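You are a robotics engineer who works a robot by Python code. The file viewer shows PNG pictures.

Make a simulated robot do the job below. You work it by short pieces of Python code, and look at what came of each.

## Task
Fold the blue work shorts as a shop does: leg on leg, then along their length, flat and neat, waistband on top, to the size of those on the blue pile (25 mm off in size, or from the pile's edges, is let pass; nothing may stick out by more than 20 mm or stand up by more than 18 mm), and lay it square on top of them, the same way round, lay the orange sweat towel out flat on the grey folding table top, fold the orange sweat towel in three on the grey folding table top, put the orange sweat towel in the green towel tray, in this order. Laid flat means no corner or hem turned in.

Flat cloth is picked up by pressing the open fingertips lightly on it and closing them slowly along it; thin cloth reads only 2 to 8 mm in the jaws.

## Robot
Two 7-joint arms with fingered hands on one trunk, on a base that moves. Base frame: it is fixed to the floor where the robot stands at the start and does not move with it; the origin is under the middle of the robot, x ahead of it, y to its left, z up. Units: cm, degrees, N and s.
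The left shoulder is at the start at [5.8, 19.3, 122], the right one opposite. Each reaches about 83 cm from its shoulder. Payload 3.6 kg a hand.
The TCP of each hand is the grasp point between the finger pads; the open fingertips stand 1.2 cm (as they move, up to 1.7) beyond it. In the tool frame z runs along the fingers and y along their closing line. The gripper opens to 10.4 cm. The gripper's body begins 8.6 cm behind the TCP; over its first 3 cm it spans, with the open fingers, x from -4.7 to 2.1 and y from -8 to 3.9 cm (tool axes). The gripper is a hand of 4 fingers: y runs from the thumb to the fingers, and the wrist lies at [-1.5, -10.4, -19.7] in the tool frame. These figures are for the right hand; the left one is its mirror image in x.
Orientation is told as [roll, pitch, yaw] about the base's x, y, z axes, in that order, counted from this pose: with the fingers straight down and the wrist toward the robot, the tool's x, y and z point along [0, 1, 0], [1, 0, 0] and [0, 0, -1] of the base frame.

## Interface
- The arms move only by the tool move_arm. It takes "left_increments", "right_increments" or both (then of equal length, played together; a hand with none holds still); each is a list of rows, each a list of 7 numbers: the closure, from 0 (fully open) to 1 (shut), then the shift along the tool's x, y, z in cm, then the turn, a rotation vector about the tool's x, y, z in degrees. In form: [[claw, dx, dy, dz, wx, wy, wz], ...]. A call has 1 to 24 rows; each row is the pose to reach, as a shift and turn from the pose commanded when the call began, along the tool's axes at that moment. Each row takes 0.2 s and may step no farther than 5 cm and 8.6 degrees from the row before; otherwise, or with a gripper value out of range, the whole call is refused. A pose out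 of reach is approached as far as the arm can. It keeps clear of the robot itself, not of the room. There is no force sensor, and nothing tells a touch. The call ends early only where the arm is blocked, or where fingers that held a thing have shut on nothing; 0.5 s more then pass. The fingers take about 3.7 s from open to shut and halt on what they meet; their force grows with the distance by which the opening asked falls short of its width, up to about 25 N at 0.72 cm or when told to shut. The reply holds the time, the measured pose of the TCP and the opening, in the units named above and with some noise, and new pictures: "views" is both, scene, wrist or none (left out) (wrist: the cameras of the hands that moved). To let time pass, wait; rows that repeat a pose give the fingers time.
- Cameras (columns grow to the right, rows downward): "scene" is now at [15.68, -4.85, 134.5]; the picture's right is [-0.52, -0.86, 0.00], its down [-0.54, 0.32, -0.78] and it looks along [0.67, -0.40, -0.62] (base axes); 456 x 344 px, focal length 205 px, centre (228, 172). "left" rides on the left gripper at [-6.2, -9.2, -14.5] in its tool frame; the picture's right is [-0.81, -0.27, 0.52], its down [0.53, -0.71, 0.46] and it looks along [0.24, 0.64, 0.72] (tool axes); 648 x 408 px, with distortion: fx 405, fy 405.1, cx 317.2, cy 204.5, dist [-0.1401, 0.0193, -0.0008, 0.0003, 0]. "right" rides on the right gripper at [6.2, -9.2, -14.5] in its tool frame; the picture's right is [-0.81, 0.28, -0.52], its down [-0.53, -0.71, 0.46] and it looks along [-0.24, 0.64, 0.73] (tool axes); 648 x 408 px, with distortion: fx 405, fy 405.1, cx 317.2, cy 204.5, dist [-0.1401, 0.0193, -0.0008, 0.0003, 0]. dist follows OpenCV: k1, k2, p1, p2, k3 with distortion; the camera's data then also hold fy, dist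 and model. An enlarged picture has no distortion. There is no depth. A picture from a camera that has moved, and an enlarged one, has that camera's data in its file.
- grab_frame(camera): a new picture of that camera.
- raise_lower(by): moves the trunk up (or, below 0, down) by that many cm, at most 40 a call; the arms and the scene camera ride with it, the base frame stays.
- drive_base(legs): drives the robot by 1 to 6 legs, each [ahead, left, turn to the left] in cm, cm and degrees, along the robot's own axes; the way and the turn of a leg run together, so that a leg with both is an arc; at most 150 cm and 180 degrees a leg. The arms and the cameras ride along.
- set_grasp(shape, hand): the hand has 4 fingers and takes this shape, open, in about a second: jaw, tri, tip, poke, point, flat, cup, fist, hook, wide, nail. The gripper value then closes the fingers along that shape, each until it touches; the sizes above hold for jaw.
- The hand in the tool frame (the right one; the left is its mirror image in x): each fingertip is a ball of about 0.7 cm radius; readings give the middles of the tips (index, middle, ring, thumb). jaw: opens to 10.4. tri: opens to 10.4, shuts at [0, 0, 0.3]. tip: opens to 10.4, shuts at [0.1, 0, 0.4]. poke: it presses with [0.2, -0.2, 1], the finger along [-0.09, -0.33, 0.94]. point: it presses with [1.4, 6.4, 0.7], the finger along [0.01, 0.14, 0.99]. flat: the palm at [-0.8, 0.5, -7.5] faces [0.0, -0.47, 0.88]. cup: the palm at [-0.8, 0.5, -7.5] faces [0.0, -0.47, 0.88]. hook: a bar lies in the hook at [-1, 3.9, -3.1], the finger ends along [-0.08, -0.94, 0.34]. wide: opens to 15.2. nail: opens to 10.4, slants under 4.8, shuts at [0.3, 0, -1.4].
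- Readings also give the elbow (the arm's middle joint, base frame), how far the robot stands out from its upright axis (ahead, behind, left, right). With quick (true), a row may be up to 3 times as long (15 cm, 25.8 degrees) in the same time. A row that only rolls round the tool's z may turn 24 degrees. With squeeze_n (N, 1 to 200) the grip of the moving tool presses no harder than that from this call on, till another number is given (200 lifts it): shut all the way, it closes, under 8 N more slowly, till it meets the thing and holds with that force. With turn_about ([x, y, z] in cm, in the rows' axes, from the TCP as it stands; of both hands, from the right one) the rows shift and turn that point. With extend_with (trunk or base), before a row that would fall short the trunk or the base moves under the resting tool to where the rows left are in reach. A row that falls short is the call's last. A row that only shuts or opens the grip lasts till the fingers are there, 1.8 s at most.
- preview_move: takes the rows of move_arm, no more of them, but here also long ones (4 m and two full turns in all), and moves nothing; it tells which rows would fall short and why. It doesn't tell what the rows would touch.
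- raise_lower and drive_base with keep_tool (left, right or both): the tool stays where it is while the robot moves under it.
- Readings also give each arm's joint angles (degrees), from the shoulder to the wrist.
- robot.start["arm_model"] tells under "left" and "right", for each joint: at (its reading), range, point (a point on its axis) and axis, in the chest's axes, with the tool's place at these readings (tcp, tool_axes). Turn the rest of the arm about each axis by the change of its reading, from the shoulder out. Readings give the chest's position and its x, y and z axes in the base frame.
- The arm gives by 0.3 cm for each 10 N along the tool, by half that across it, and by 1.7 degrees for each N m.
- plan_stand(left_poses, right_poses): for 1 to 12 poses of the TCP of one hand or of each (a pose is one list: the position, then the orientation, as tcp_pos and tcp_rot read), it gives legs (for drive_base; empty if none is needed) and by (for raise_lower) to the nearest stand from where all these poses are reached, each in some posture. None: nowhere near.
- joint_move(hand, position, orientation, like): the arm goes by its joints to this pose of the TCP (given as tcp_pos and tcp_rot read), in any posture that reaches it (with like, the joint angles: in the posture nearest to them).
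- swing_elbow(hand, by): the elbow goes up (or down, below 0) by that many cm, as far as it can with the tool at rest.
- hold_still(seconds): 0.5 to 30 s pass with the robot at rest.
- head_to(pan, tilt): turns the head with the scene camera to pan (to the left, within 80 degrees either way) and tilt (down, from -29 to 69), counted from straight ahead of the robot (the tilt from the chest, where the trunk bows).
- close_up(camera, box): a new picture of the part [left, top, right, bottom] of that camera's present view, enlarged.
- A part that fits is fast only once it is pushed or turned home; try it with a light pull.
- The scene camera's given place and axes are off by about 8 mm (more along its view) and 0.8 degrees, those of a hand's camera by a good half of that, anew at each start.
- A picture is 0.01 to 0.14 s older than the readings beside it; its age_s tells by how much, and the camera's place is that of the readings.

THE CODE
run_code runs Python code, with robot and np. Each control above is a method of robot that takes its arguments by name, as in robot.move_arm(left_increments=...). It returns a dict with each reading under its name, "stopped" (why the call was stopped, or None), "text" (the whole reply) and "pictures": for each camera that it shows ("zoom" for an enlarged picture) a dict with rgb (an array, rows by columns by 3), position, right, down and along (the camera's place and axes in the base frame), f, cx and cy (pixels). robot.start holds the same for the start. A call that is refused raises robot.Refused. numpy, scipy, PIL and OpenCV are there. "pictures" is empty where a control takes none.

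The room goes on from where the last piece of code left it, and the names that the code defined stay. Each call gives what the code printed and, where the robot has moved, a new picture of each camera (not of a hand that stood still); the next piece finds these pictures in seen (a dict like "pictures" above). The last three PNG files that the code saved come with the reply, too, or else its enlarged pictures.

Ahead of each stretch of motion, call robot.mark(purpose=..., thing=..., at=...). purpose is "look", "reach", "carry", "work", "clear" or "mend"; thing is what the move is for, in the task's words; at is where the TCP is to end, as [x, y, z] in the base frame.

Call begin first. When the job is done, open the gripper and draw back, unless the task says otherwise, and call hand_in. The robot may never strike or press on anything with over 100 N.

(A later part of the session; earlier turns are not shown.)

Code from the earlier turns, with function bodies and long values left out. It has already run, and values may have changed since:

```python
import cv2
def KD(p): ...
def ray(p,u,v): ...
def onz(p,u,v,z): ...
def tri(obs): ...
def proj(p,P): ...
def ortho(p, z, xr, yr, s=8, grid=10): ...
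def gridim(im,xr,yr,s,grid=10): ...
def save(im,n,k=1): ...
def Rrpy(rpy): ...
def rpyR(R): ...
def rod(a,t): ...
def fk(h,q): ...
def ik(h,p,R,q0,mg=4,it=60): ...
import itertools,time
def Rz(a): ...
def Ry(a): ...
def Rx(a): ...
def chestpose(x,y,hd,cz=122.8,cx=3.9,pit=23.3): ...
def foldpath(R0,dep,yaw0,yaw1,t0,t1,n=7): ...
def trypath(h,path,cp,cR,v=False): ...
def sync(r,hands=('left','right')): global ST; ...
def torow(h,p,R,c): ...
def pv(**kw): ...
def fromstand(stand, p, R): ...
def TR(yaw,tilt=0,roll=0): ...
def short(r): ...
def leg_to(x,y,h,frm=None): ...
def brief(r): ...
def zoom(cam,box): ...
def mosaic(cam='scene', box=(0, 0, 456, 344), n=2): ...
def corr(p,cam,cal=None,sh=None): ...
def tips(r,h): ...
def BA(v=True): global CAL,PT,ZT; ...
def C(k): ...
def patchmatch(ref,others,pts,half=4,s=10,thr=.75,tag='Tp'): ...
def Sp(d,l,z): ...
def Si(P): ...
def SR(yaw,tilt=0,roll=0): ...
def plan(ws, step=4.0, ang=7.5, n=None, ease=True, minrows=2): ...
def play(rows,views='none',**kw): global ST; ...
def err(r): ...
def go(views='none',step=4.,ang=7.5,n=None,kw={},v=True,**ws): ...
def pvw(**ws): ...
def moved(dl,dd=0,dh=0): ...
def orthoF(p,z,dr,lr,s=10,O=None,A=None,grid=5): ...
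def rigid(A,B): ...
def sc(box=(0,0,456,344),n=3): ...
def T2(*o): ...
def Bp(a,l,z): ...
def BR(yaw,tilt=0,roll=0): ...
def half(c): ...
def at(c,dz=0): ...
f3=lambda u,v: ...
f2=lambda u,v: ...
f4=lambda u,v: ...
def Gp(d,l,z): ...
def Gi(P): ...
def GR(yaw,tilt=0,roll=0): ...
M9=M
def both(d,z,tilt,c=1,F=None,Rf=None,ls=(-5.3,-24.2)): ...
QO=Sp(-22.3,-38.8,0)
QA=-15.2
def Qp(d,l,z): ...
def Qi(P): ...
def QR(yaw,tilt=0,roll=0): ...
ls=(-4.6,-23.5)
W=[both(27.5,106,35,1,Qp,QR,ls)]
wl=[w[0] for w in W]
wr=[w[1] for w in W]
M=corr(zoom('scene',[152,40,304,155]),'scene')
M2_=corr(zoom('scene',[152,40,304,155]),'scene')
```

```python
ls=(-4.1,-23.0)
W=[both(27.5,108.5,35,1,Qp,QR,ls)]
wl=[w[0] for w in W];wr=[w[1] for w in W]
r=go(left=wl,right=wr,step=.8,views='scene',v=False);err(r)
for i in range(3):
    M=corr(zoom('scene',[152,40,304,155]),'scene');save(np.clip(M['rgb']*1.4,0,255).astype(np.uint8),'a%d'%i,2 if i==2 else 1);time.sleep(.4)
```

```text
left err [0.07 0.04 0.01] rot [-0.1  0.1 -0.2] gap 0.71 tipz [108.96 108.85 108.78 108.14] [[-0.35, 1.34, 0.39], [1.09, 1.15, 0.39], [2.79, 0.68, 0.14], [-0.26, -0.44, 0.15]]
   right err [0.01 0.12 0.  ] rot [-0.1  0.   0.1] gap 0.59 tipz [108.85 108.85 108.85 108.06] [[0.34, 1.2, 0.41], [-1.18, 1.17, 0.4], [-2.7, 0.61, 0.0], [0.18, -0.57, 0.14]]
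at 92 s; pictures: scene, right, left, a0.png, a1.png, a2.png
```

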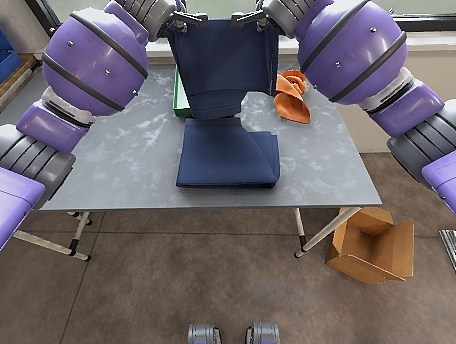

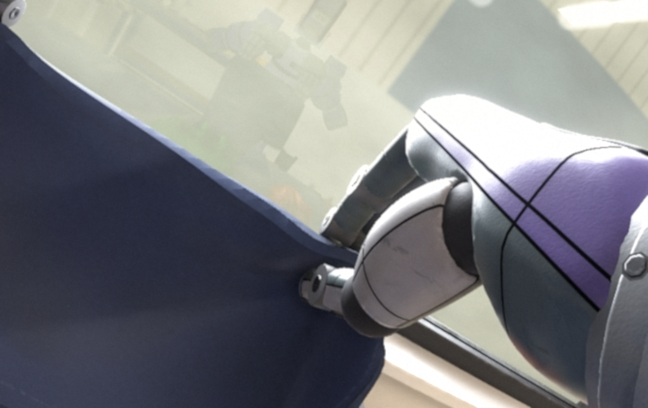

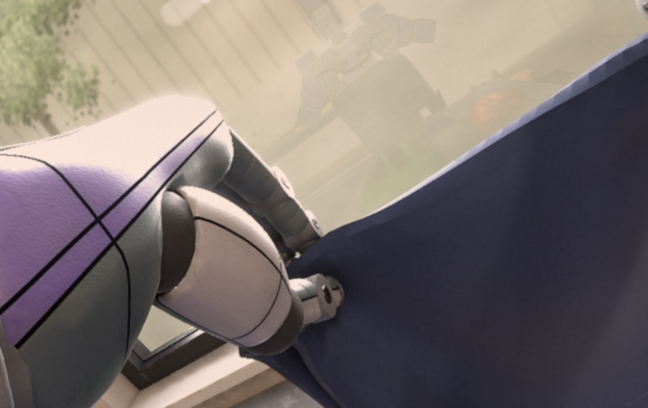

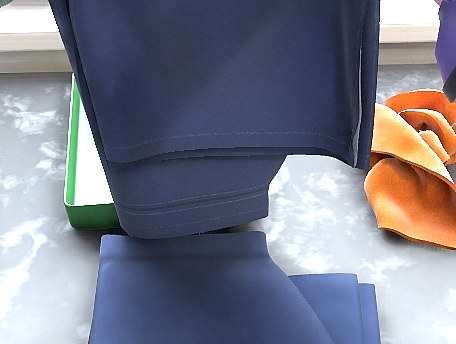

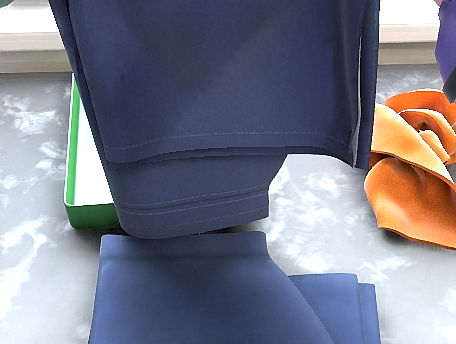

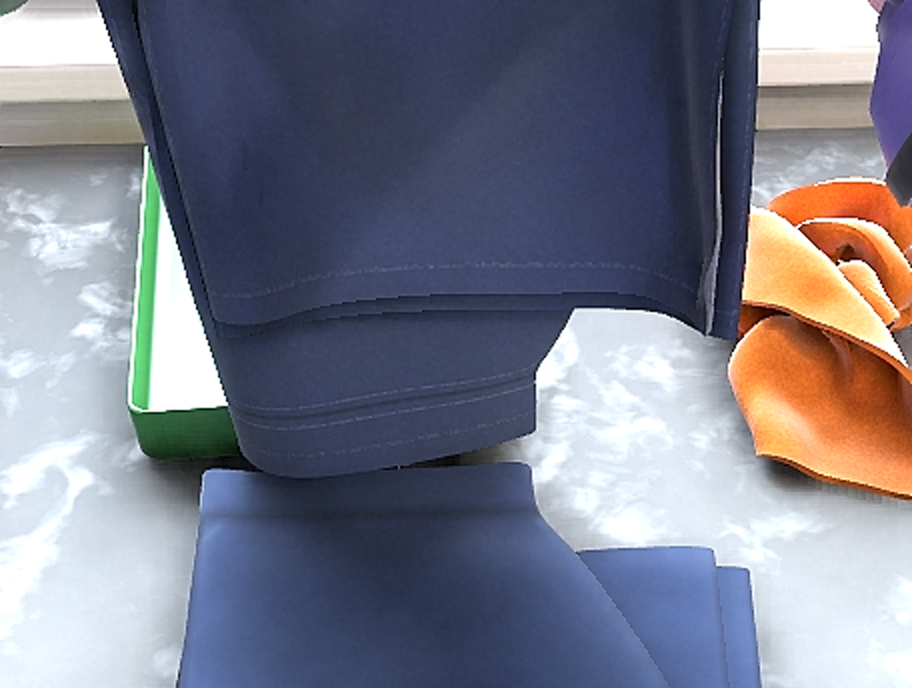

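```python
W=[both(27.5,106.3,35,1,Qp,QR,ls),both(22.5,103,36,1,Qp,QR,ls),both(20,99.3,38,1,Qp,QR,ls),both(15.3,96,40,1,Qp,QR,ls)]
wl=[w[0] for w in W];wr=[w[1] for w in W]
r=go(left=wl,right=wr,step=1.5,views='scene',v=False);err(r)
M=corr(zoom('scene',[152,75,304,190]),'scene');save(np.clip(M['rgb']*1.4,0,255).astype(np.uint8),'a',2)
```

```text
left err [ 0.02  0.03 -0.01] rot [-0.2  0.3  0.2] gap 0.71 tipz [96.55 96.42 96.31 95.59] [[-0.35, 1.34, 0.39], [1.09, 1.15, 0.39], [2.79, 0.68, 0.14], [-0.26, -0.44, 0.15]]
   right err [ 0.03  0.09 -0.04] rot [ 0.2  0.2 -0.1] gap 0.59 tipz [96.41 96.4  96.34 95.49] [[0.34, 1.2, 0.41], [-1.18, 1.17, 0.4], [-2.7, 0.61, 0.0], [0.18, -0.57, 0.14]]
at 96 s; pictures: scene, right, left, a.png
```

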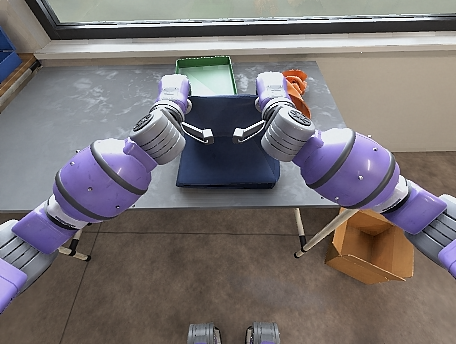

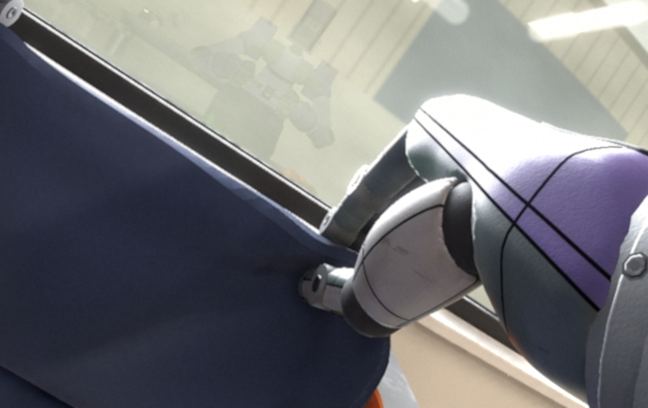

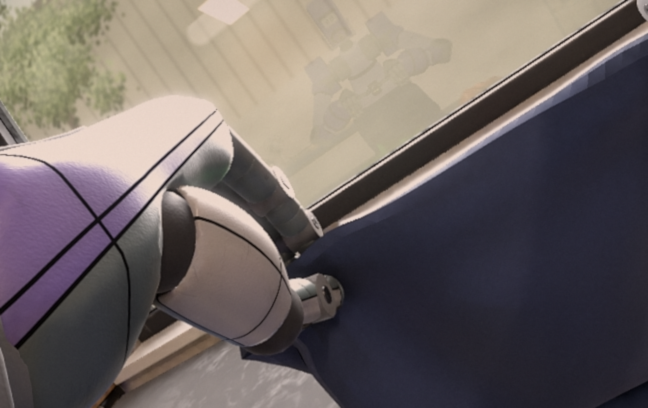

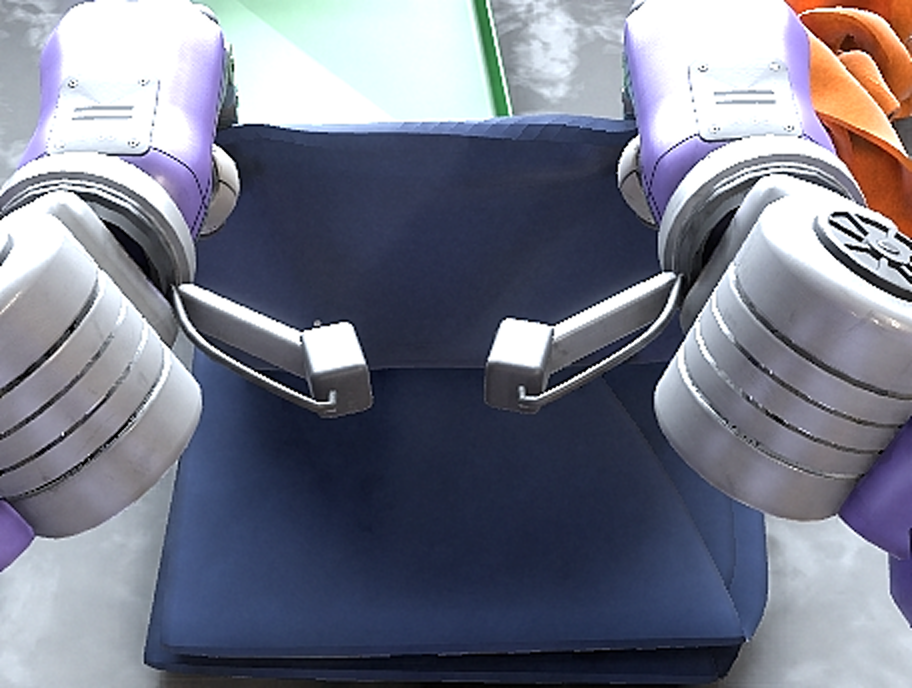

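```python
W=[both(9.5,90.3,48,1,Qp,QR,ls),both(4.2,85.2,57,1,Qp,QR,ls)]
wl=[w[0] for w in W];wr=[w[1] for w in W]
r=go(left=wl,right=wr,step=1.5,views='scene',v=False);err(r)
M=corr(zoom('scene',[152,90,304,205]),'scene');save(np.clip(M['rgb']*1.4,0,255).astype(np.uint8),'a',2)
save(orthoF(M,82,(-5,35),(-35,5),s=20,O=QO,A=QA),'o1')
```

```text
left err [ 0.02 -0.   -0.01] rot [-0.  -0.1 -0.2] gap 0.7 tipz [86.09 85.94 85.68 84.9 ] [[-0.37, 1.36, 0.44], [1.09, 1.15, 0.39], [2.79, 0.68, 0.14], [-0.21, -0.3, 0.07]]
   right err [ 0.04  0.12 -0.05] rot [0.1 0.3 0.2] gap 0.58 tipz [85.93 85.91 85.66 84.62] [[0.34, 1.2, 0.41], [-1.18, 1.17, 0.4], [-2.7, 0.61, 0.0], [0.23, -0.52, 0.17]]
at 99 s; pictures: scene, right, left, a.png, o1.png
```

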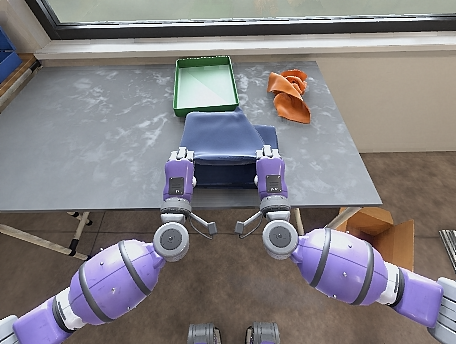

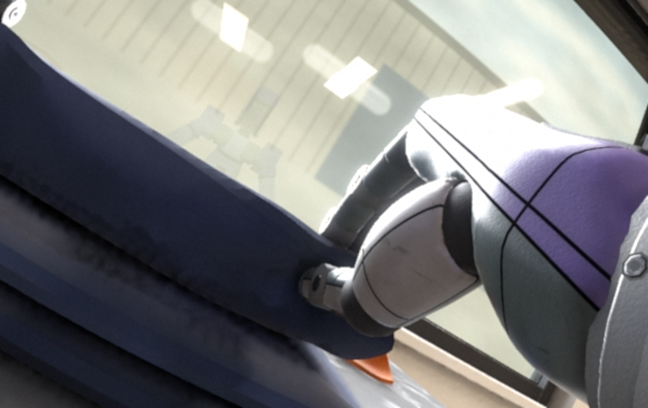

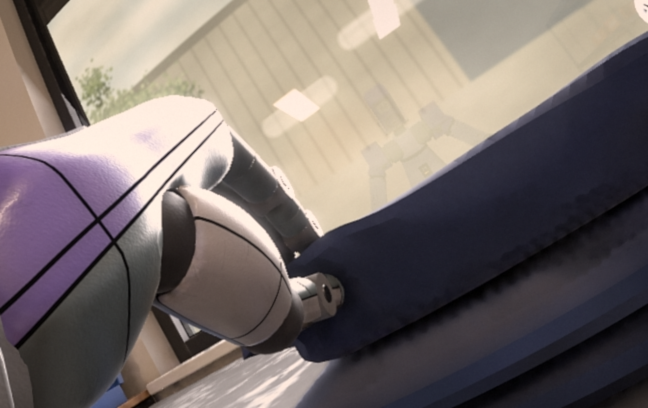

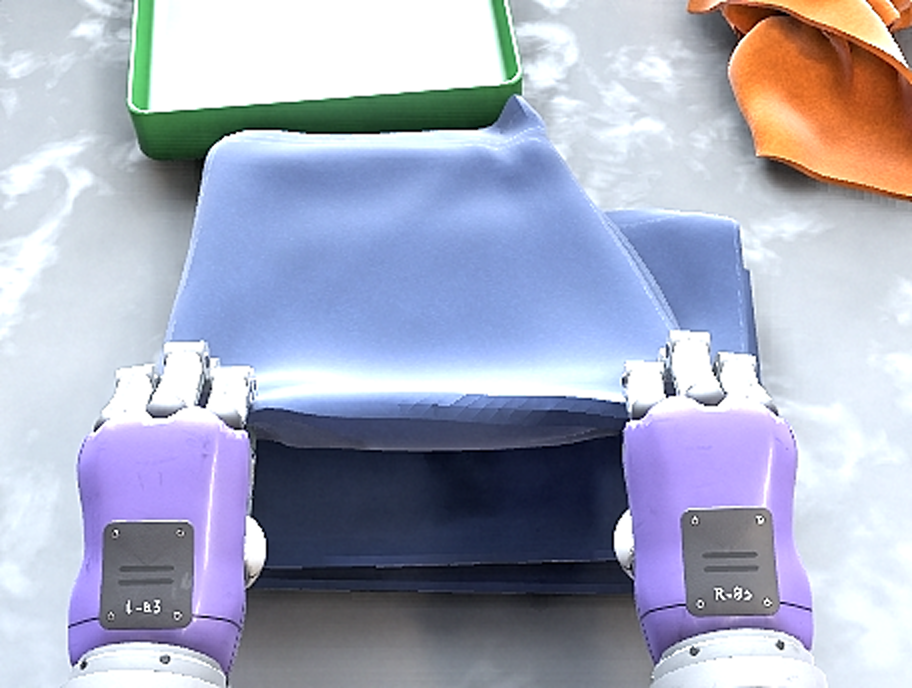

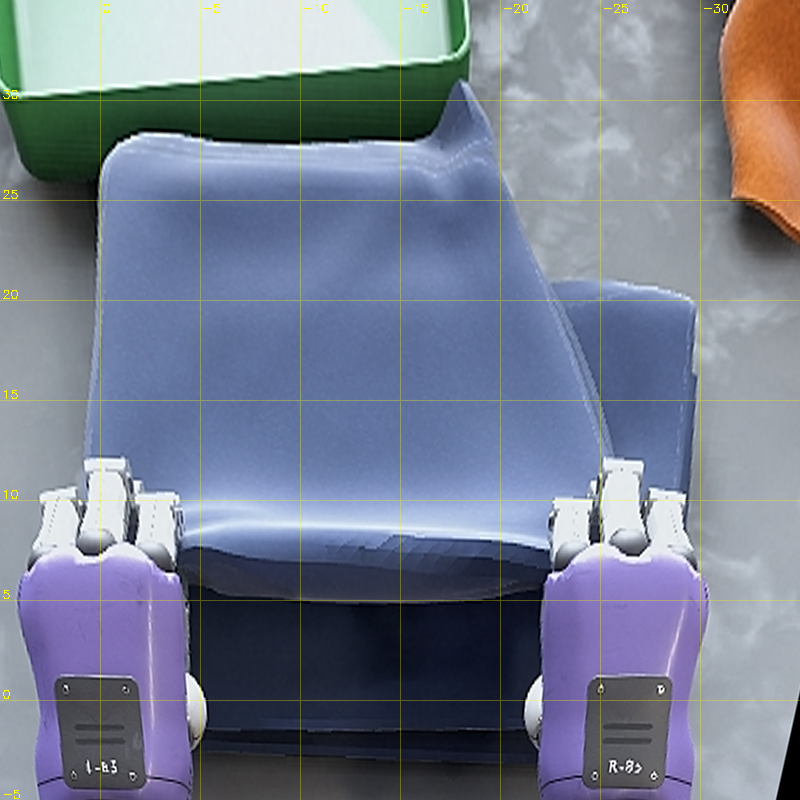

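```python
W=[both(1.0,83.4,63,1,Qp,QR,ls)]
wl=[w[0] for w in W];wr=[w[1] for w in W]
r=go(left=wl,right=wr,step=1.,views='scene',v=False);err(r)
M=corr(zoom('scene',[152,90,304,205]),'scene');save(np.clip(M['rgb']*1.2,0,255).astype(np.uint8),'a',2)
save(orthoF(M,82,(-5,35),(-35,5),s=20,O=QO,A=QA),'o1')
```

```text
left err [ 0.05 -0.06 -0.04] rot [ 0.2  0.3 -0.2] gap 0.69 tipz [84.37 84.2  83.9  83.06] [[-0.37, 1.36, 0.44], [1.09, 1.15, 0.39], [2.79, 0.68, 0.14], [-0.21, -0.3, 0.07]]
   right err [ 0.07  0.03 -0.06] rot [0.  0.1 0.1] gap 0.58 tipz [84.22 84.2  83.88 82.8 ] [[0.34, 1.2, 0.41], [-1.18, 1.17, 0.4], [-2.7, 0.61, 0.0], [0.23, -0.52, 0.17]]
at 100 s; pictures: scene, right, left, a.png, o1.png
```

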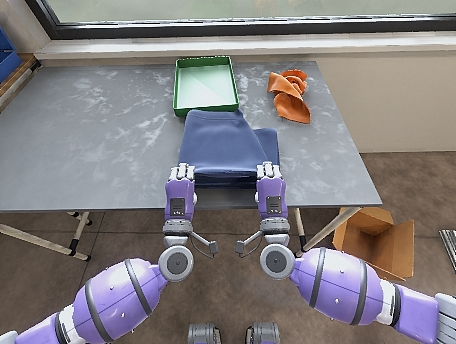

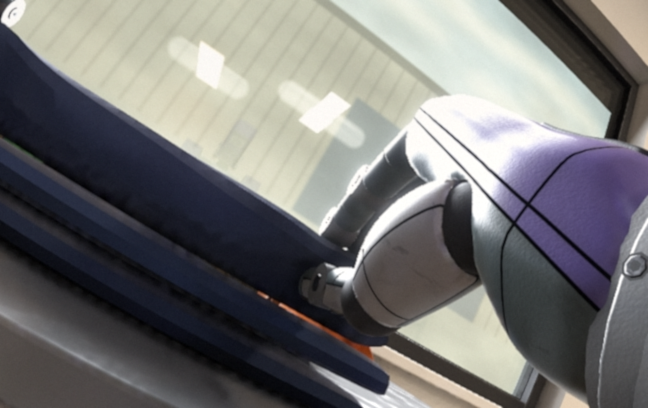

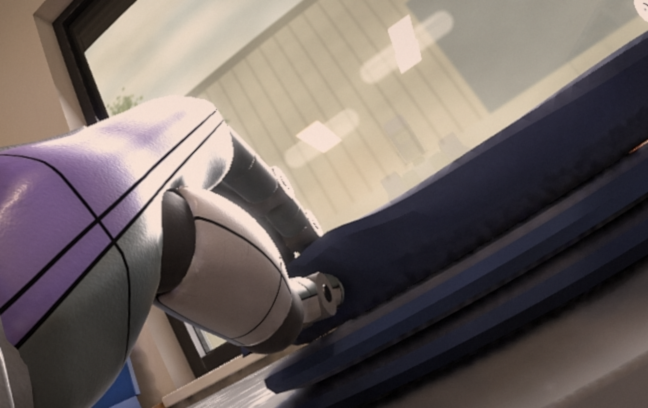

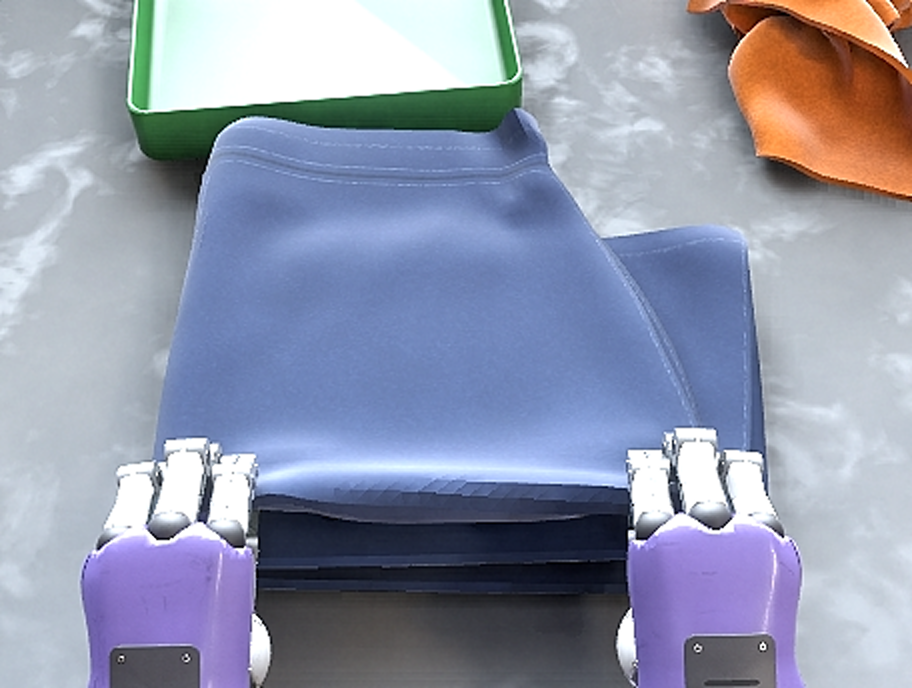

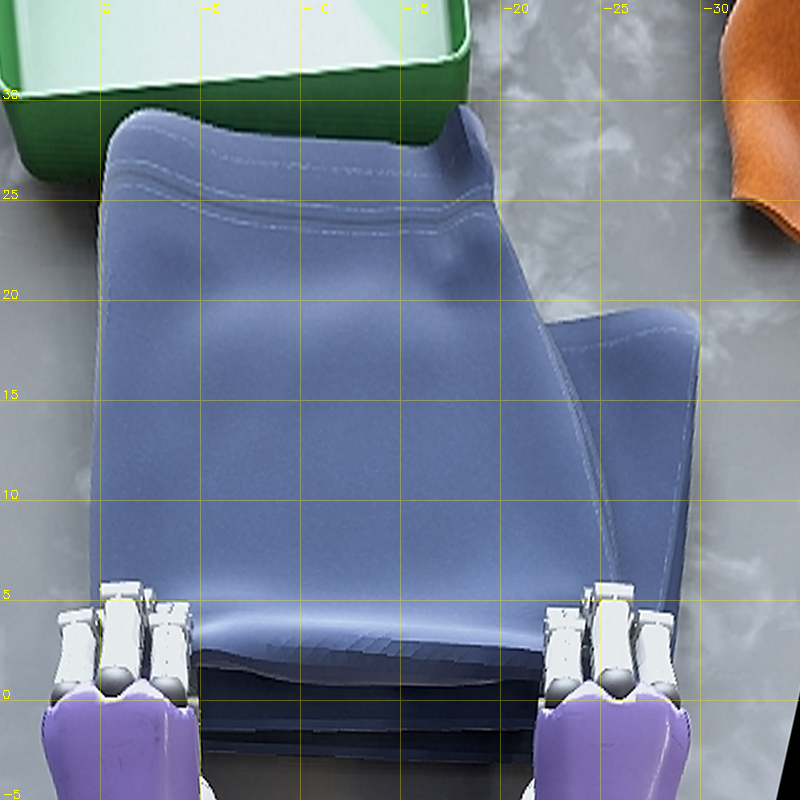

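```python
W=[both(0.2,83.1,63,1,Qp,QR,ls)]
r=go(left=[w[0] for w in W],right=[w[1] for w in W],step=.6,v=False)
robot.mark(purpose='clear',thing='blue work shorts',at=Qp(-7,-23,86).round(1).tolist())
W=[both(0.3,83.3,63,.92,Qp,QR,ls),both(1.0,85.0,63,.56,Qp,QR,ls),both(-4.5,84.8,63,.5,Qp,QR,ls),both(-6.5,86.5,58,.5,Qp,QR,ls)]
r=go(left=[w[0] for w in W],right=[w[1] for w in W],step=1.2,views='both',v=False);err(r)
M=corr(zoom('scene',[152,90,304,205]),'scene');save(np.clip(M['rgb']*1.2,0,255).astype(np.uint8),'a',2)
save(orthoF(M,82,(-5,35),(-35,5),s=20,O=QO,A=QA),'o1')
```

```text
left err [0.03 0.   0.02] rot [ 0.1 -0.  -0.1] gap 5.1 tipz [89.21 89.18 89.3  83.53] [[-0.63, 3.39, 0.35], [1.08, 3.33, 0.32], [2.81, 3.29, 0.03], [-0.02, -3.36, 0.27]]
   right err [0.03 0.02 0.02] rot [ 0.  -0.2  0.1] gap 5.04 tipz [89.15 89.09 89.34 83.48] [[0.57, 3.32, 0.37], [-1.16, 3.29, 0.42], [-2.81, 3.34, 0.02], [0.01, -3.39, 0.3]]
at 105 s; pictures: scene, right, left, a.png, o1.png
```

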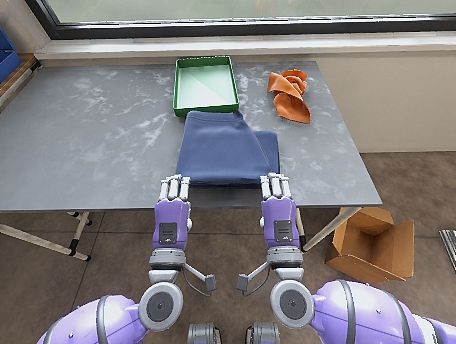

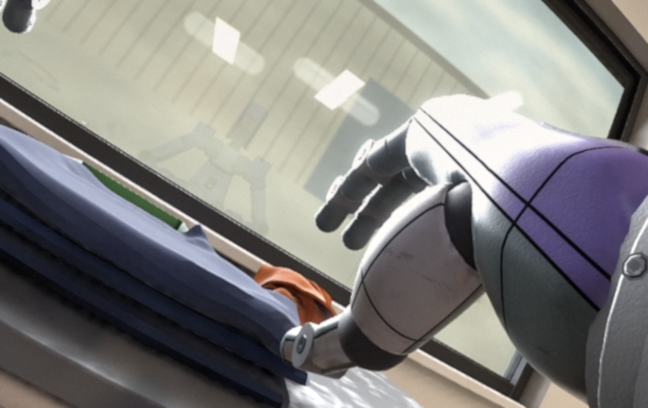

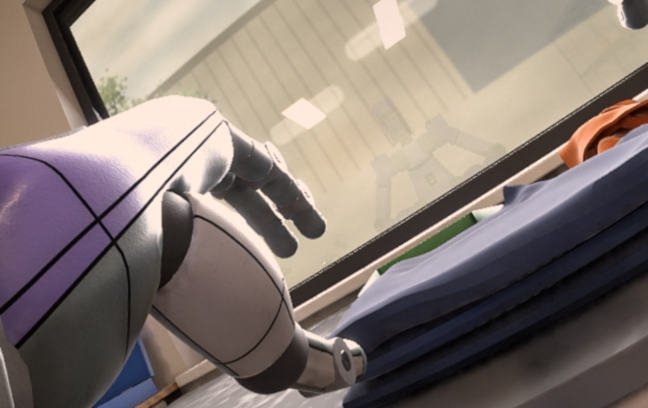

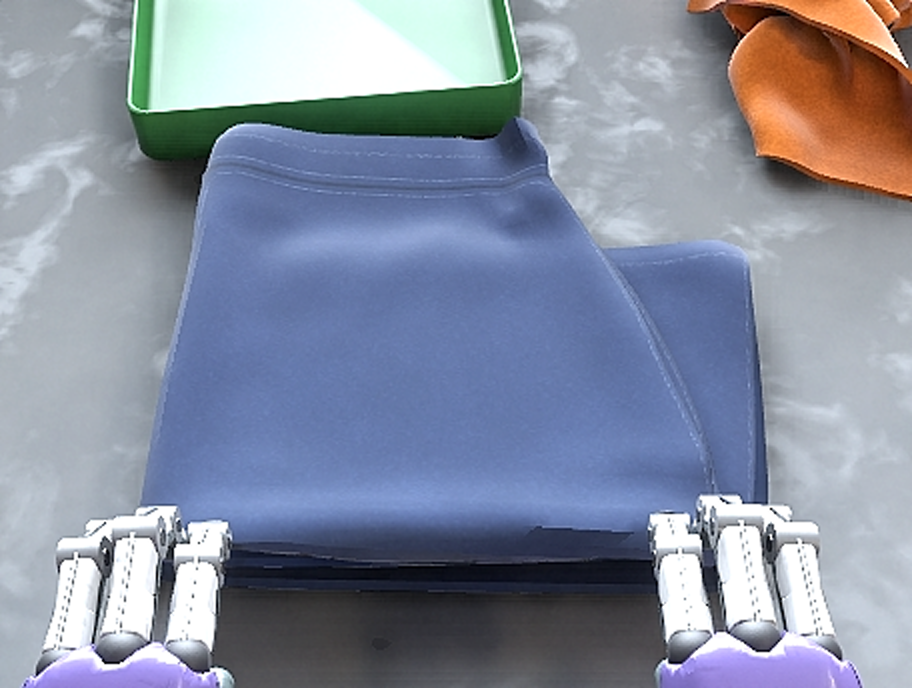

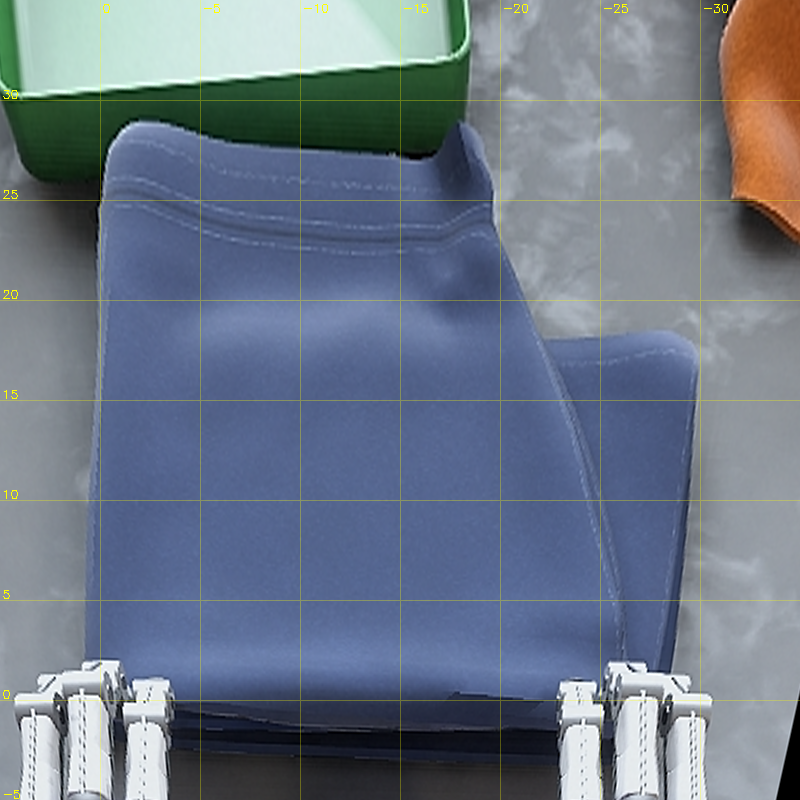

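```python
M11=M
bl=corr(zoom('left',[320,90,648,408]),'left');br=corr(zoom('right',[0,100,330,408]),'right')
def bright(im,g=.6): return (255*(im/255.)**g).astype(np.uint8)
save(bright(bl['rgb']),'a',2);save(bright(br['rgb']),'b',2)
print(bl['rgb'].shape,Qi(bl['position']),Qi(br['position']))
```

```text
(411, 648, 3) [-23.04424733 -10.04209319  86.69873831] [-24.18508091 -16.46518583  85.94008487]
at 105 s; pictures: a.png, b.png
```

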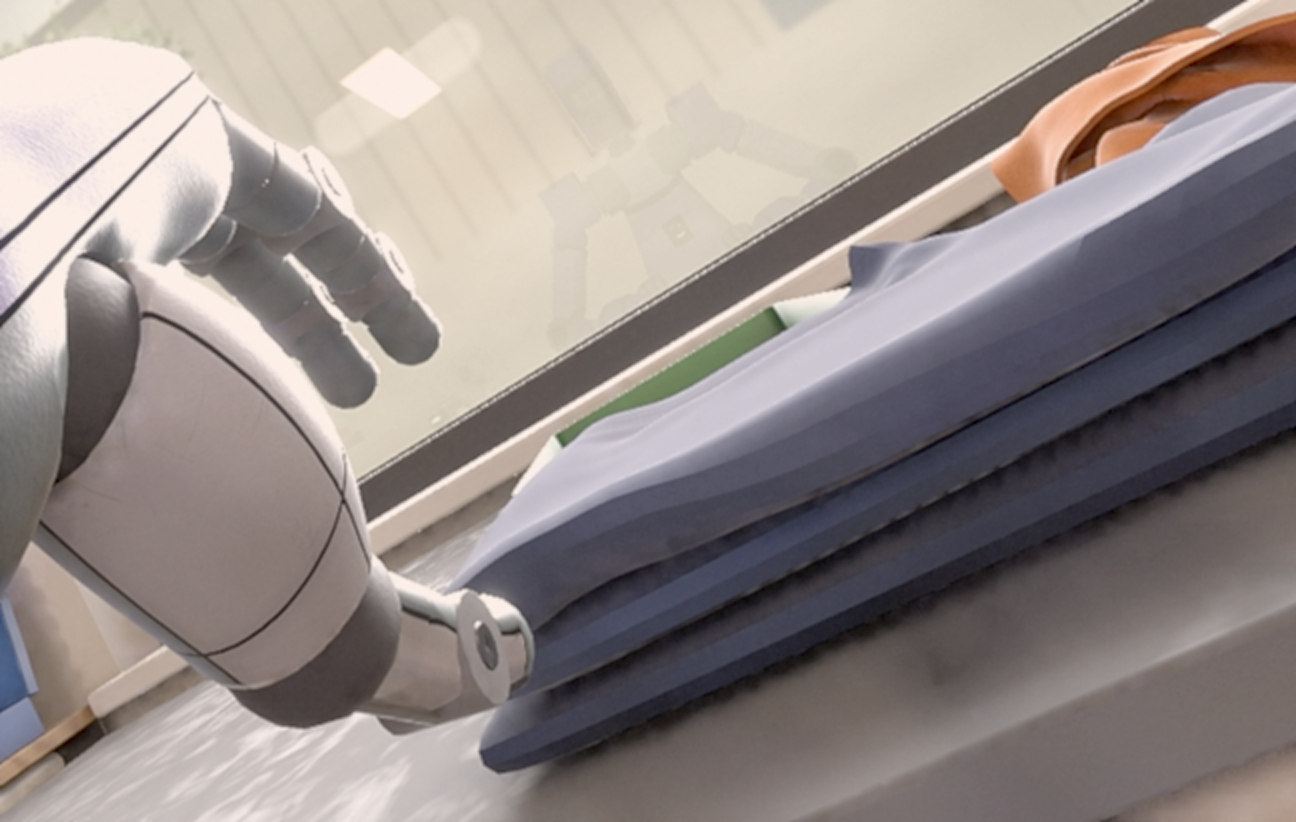

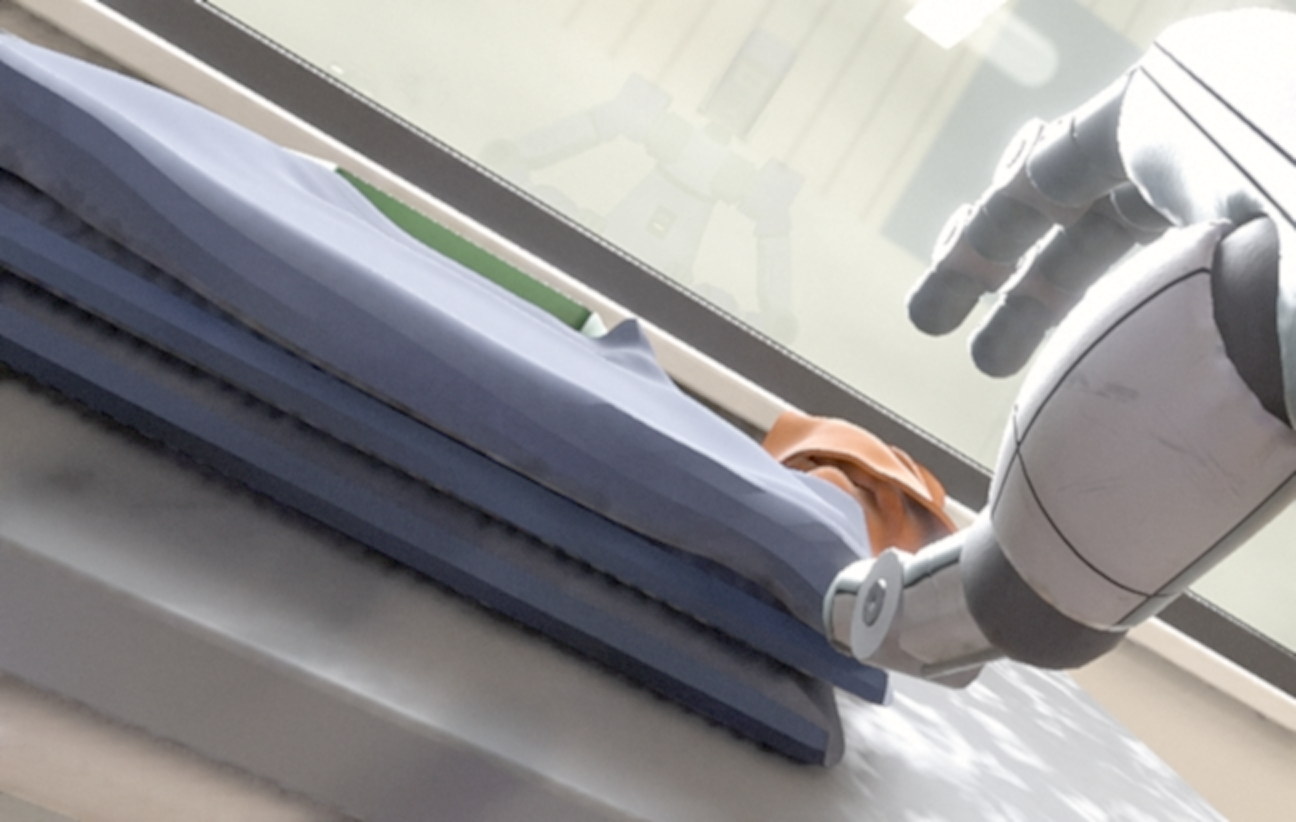

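```python
def elev(p,d,lr=(-34,5),zr=(76.5,87),s=32,F=None):
    F=F or Qp
    Lg,Zg=np.meshgrid(lr[1]-(np.arange(int((lr[1]-lr[0])*s))+.5)/s,zr[1]-(np.arange(int((zr[1]-zr[0])*s))+.5)/s)
    o=F(d,0,0);e=F(d,1,0)-o
    P=o+Lg.ravel()[:,None]*e+Zg.ravel()[:,None]*np.array([0,0,1.])
    uv=proj(p,P).astype(np.float32)
    im=cv2.remap(np.ascontiguousarray(bright(p['rgb'])),uv[:,0].reshape(Lg.shape),uv[:,1].reshape(Lg.shape),cv2.INTER_CUBIC)
    return gridim(im,zr,lr,s,2)
save(np.vstack([elev(bl,.3),elev(br,.3)]),'a');save(np.vstack([elev(bl,26.5),elev(br,26.5)]),'b')
def T3(*o):
    X,e=tri(list(o));return Qi(X).round(1),e
print('hump',T3((bl,853/2,247/2),(br,634/2,319/2),(M,518/2,117/2)))
```

```text
hump (array([ 25.8, -17.9,  84.5]), [0.15, 0.06, 0.12])
at 105 s; pictures: a.png, b.png
```

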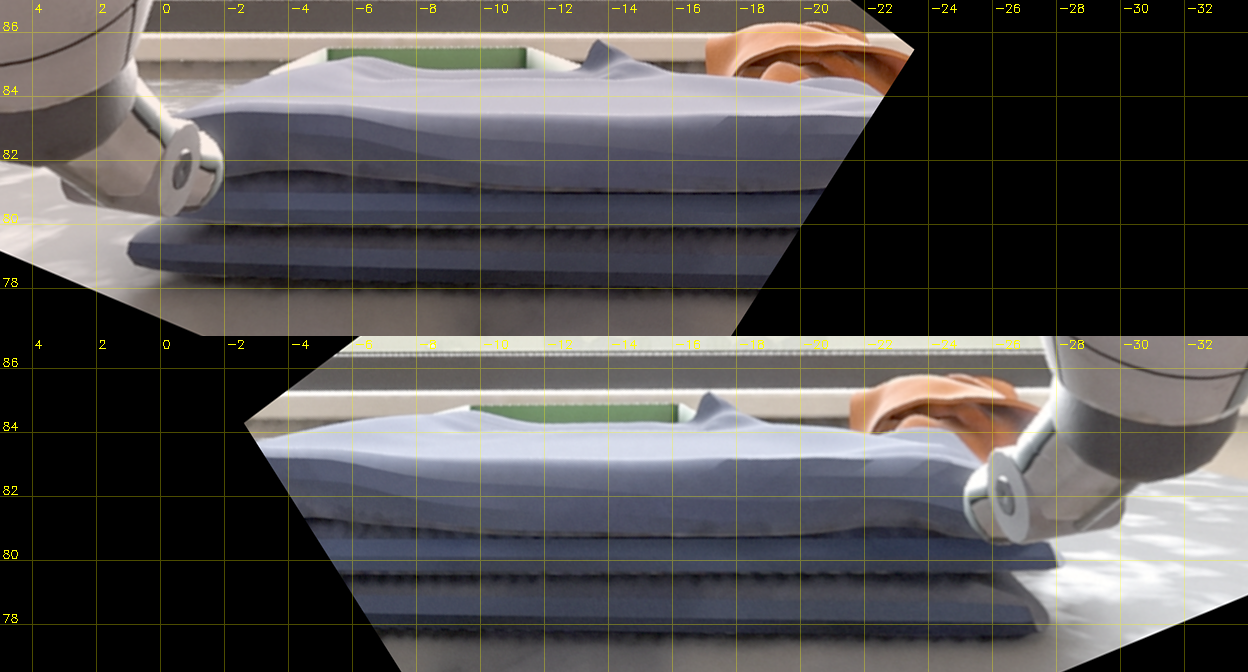

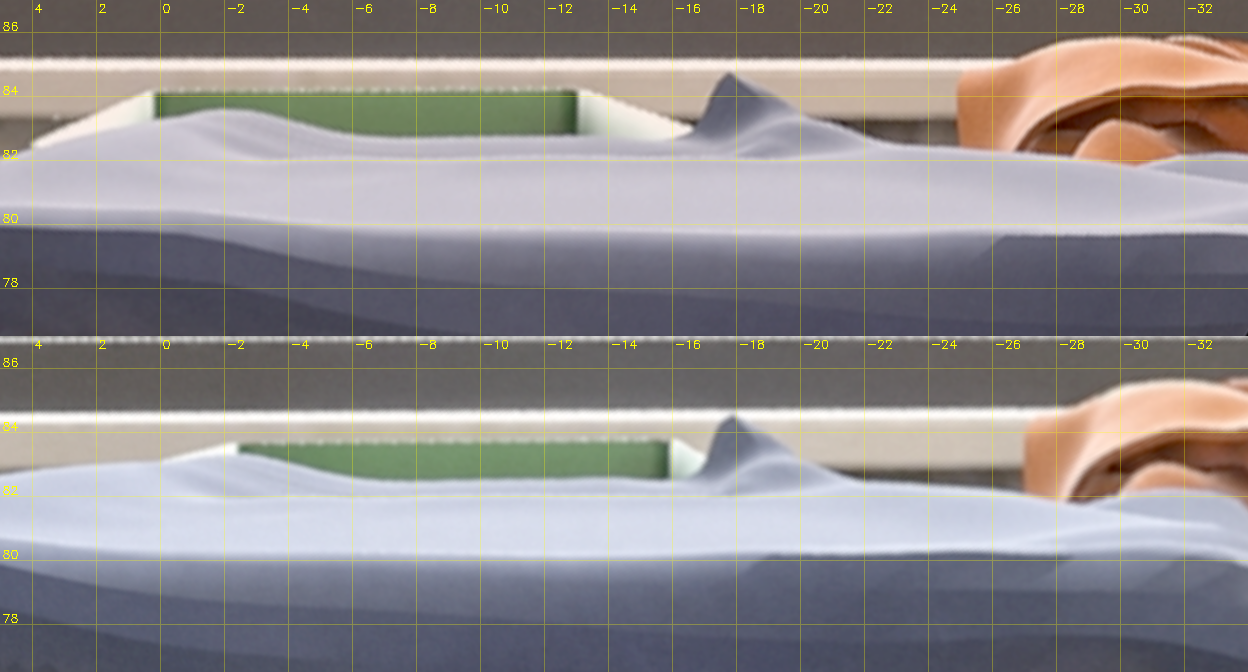

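```python
st=Qp(-22,-19,0);B=(st[0],st[1],QA)
wl=[(Bp(41,13,93),BR(-3,42),.5),(Bp(45,22,100),BR(-15,20),.5)]
wr=[(Bp(41,-10,93),BR(10,42),.55),(Bp(47,-8,97),BR(65,10),.75)]
print(pvw(left=wl,right=wr+[fromstand(B,Qp(25,-14,83.5),QR(85))+(0,)])if 0 else pvw(left=wl,right=wr),pvw(right=wr+[fromstand(B,Qp(25,-14,83.5),QR(85)),fromstand(B,Qp(25,-19,83.5),QR(85))]))
robot.mark(purpose='mend',thing='blue work shorts',at=Qp(25.5,-14,83.5).round(1).tolist())
r=go(left=wl,right=wr,v=False)
r=robot.drive_base(legs=[leg_to(*B)]);sync(r);brief(r)
M=sc((114,57,456,315),3);save(M['rgb'],'a');M12=M
```

```text
left hand would fall short: row 1, 2 (row 1: joint 4 at its end (1 is at the shoulder); short by 0.5 cm and 1.0 degrees; another posture of the arm reaches the last pose; with extend_with the robot looks for a place from which the rows are in reach) | right hand would fall short: row 2 (row 2: joint 4 at its end (1 is at the sho right hand would fall short: row 2 (row 2: joint 4 at its end (1 is at the shoulder); short by 7.5 cm and 63.0 degrees; another posture of the arm reaches the last pose; with extend_with the robot looks for a place from which the rows are in reach)
STOP None
t 108.4 stop None base [23.7, -42.65, -15.1] chest [28.05, -43.71, 120.58] 25.7
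  left [66.34, -40.61, 92.6] [0.0, -43.3, -18.1] gap 5.11 q [21.0, 48.7, -48.0, 143.9, -47.9, -65.3, 74.3] elb [40.7, -4.4, 97.4]
  right [60.42, -62.57, 92.81] [-0.8, -42.3, -3.8] gap 4.5 q [36.1, 52.9, -62.4, 143.9, -43.4, -66.3, 77.0] elb [23.5, -86.6, 99.4]
at 108 s; pictures: scene, right, left, a.png
```

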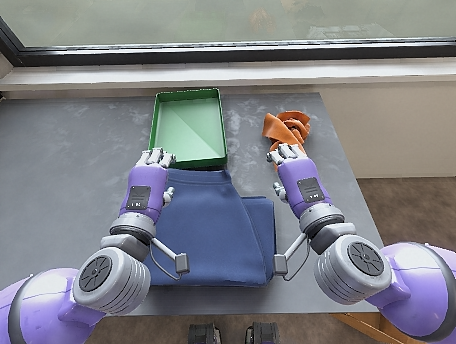

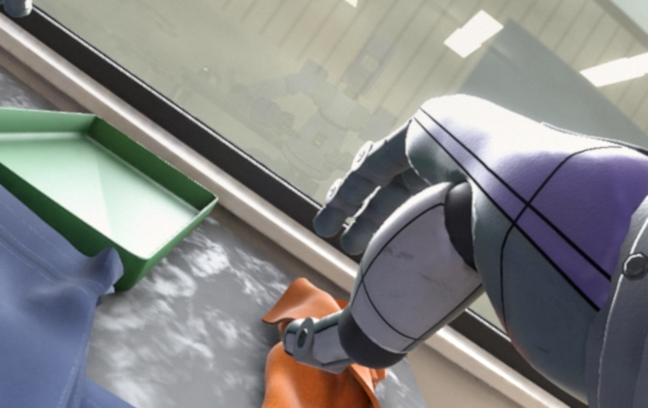

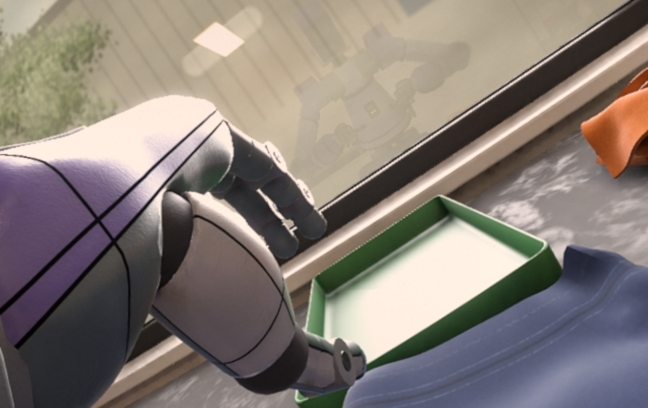

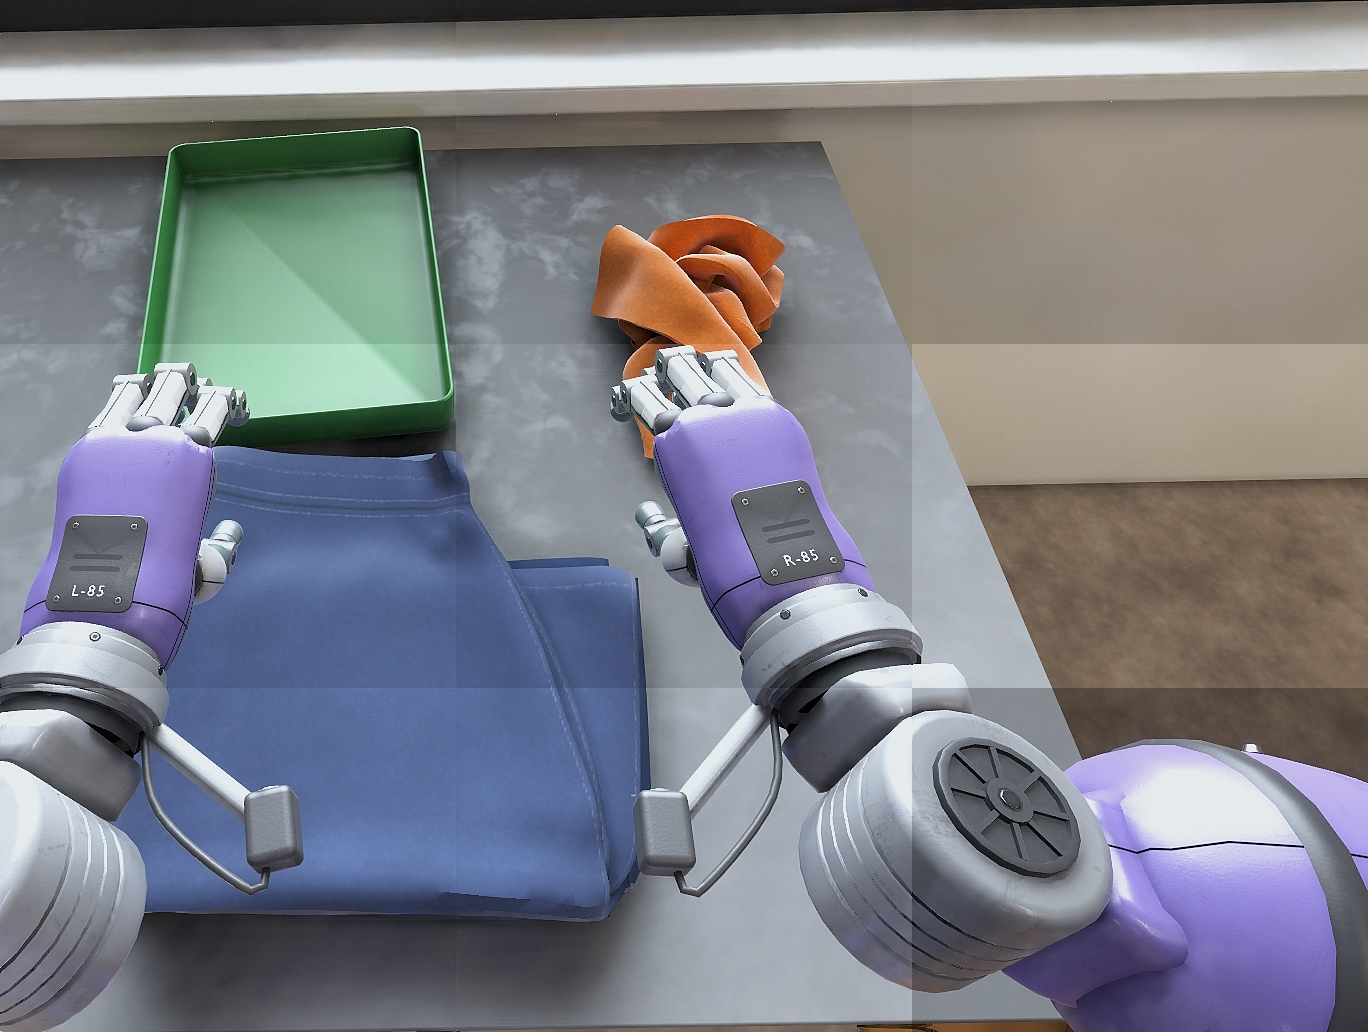

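```python
a=corr(zoom('scene',[190,150,266,207]),'scene');b=corr(zoom('right',[40,215,190,330]),'right');c=corr(zoom('left',[510,215,648,320]),'left')
save(bright(a['rgb'],.8),'a',2);save(bright(b['rgb'],.8),'b',2);save(bright(c['rgb'],.8),'c',2)
TW1=corr(zoom('scene',[250,103,326,160]),'scene');TW1r=corr(zoom('right',[230,260,440,408]),'right');TW1l=corr(zoom('left',[540,60,648,190]),'left')
```

```text
at 108 s; pictures: a.png, b.png, c.png
```

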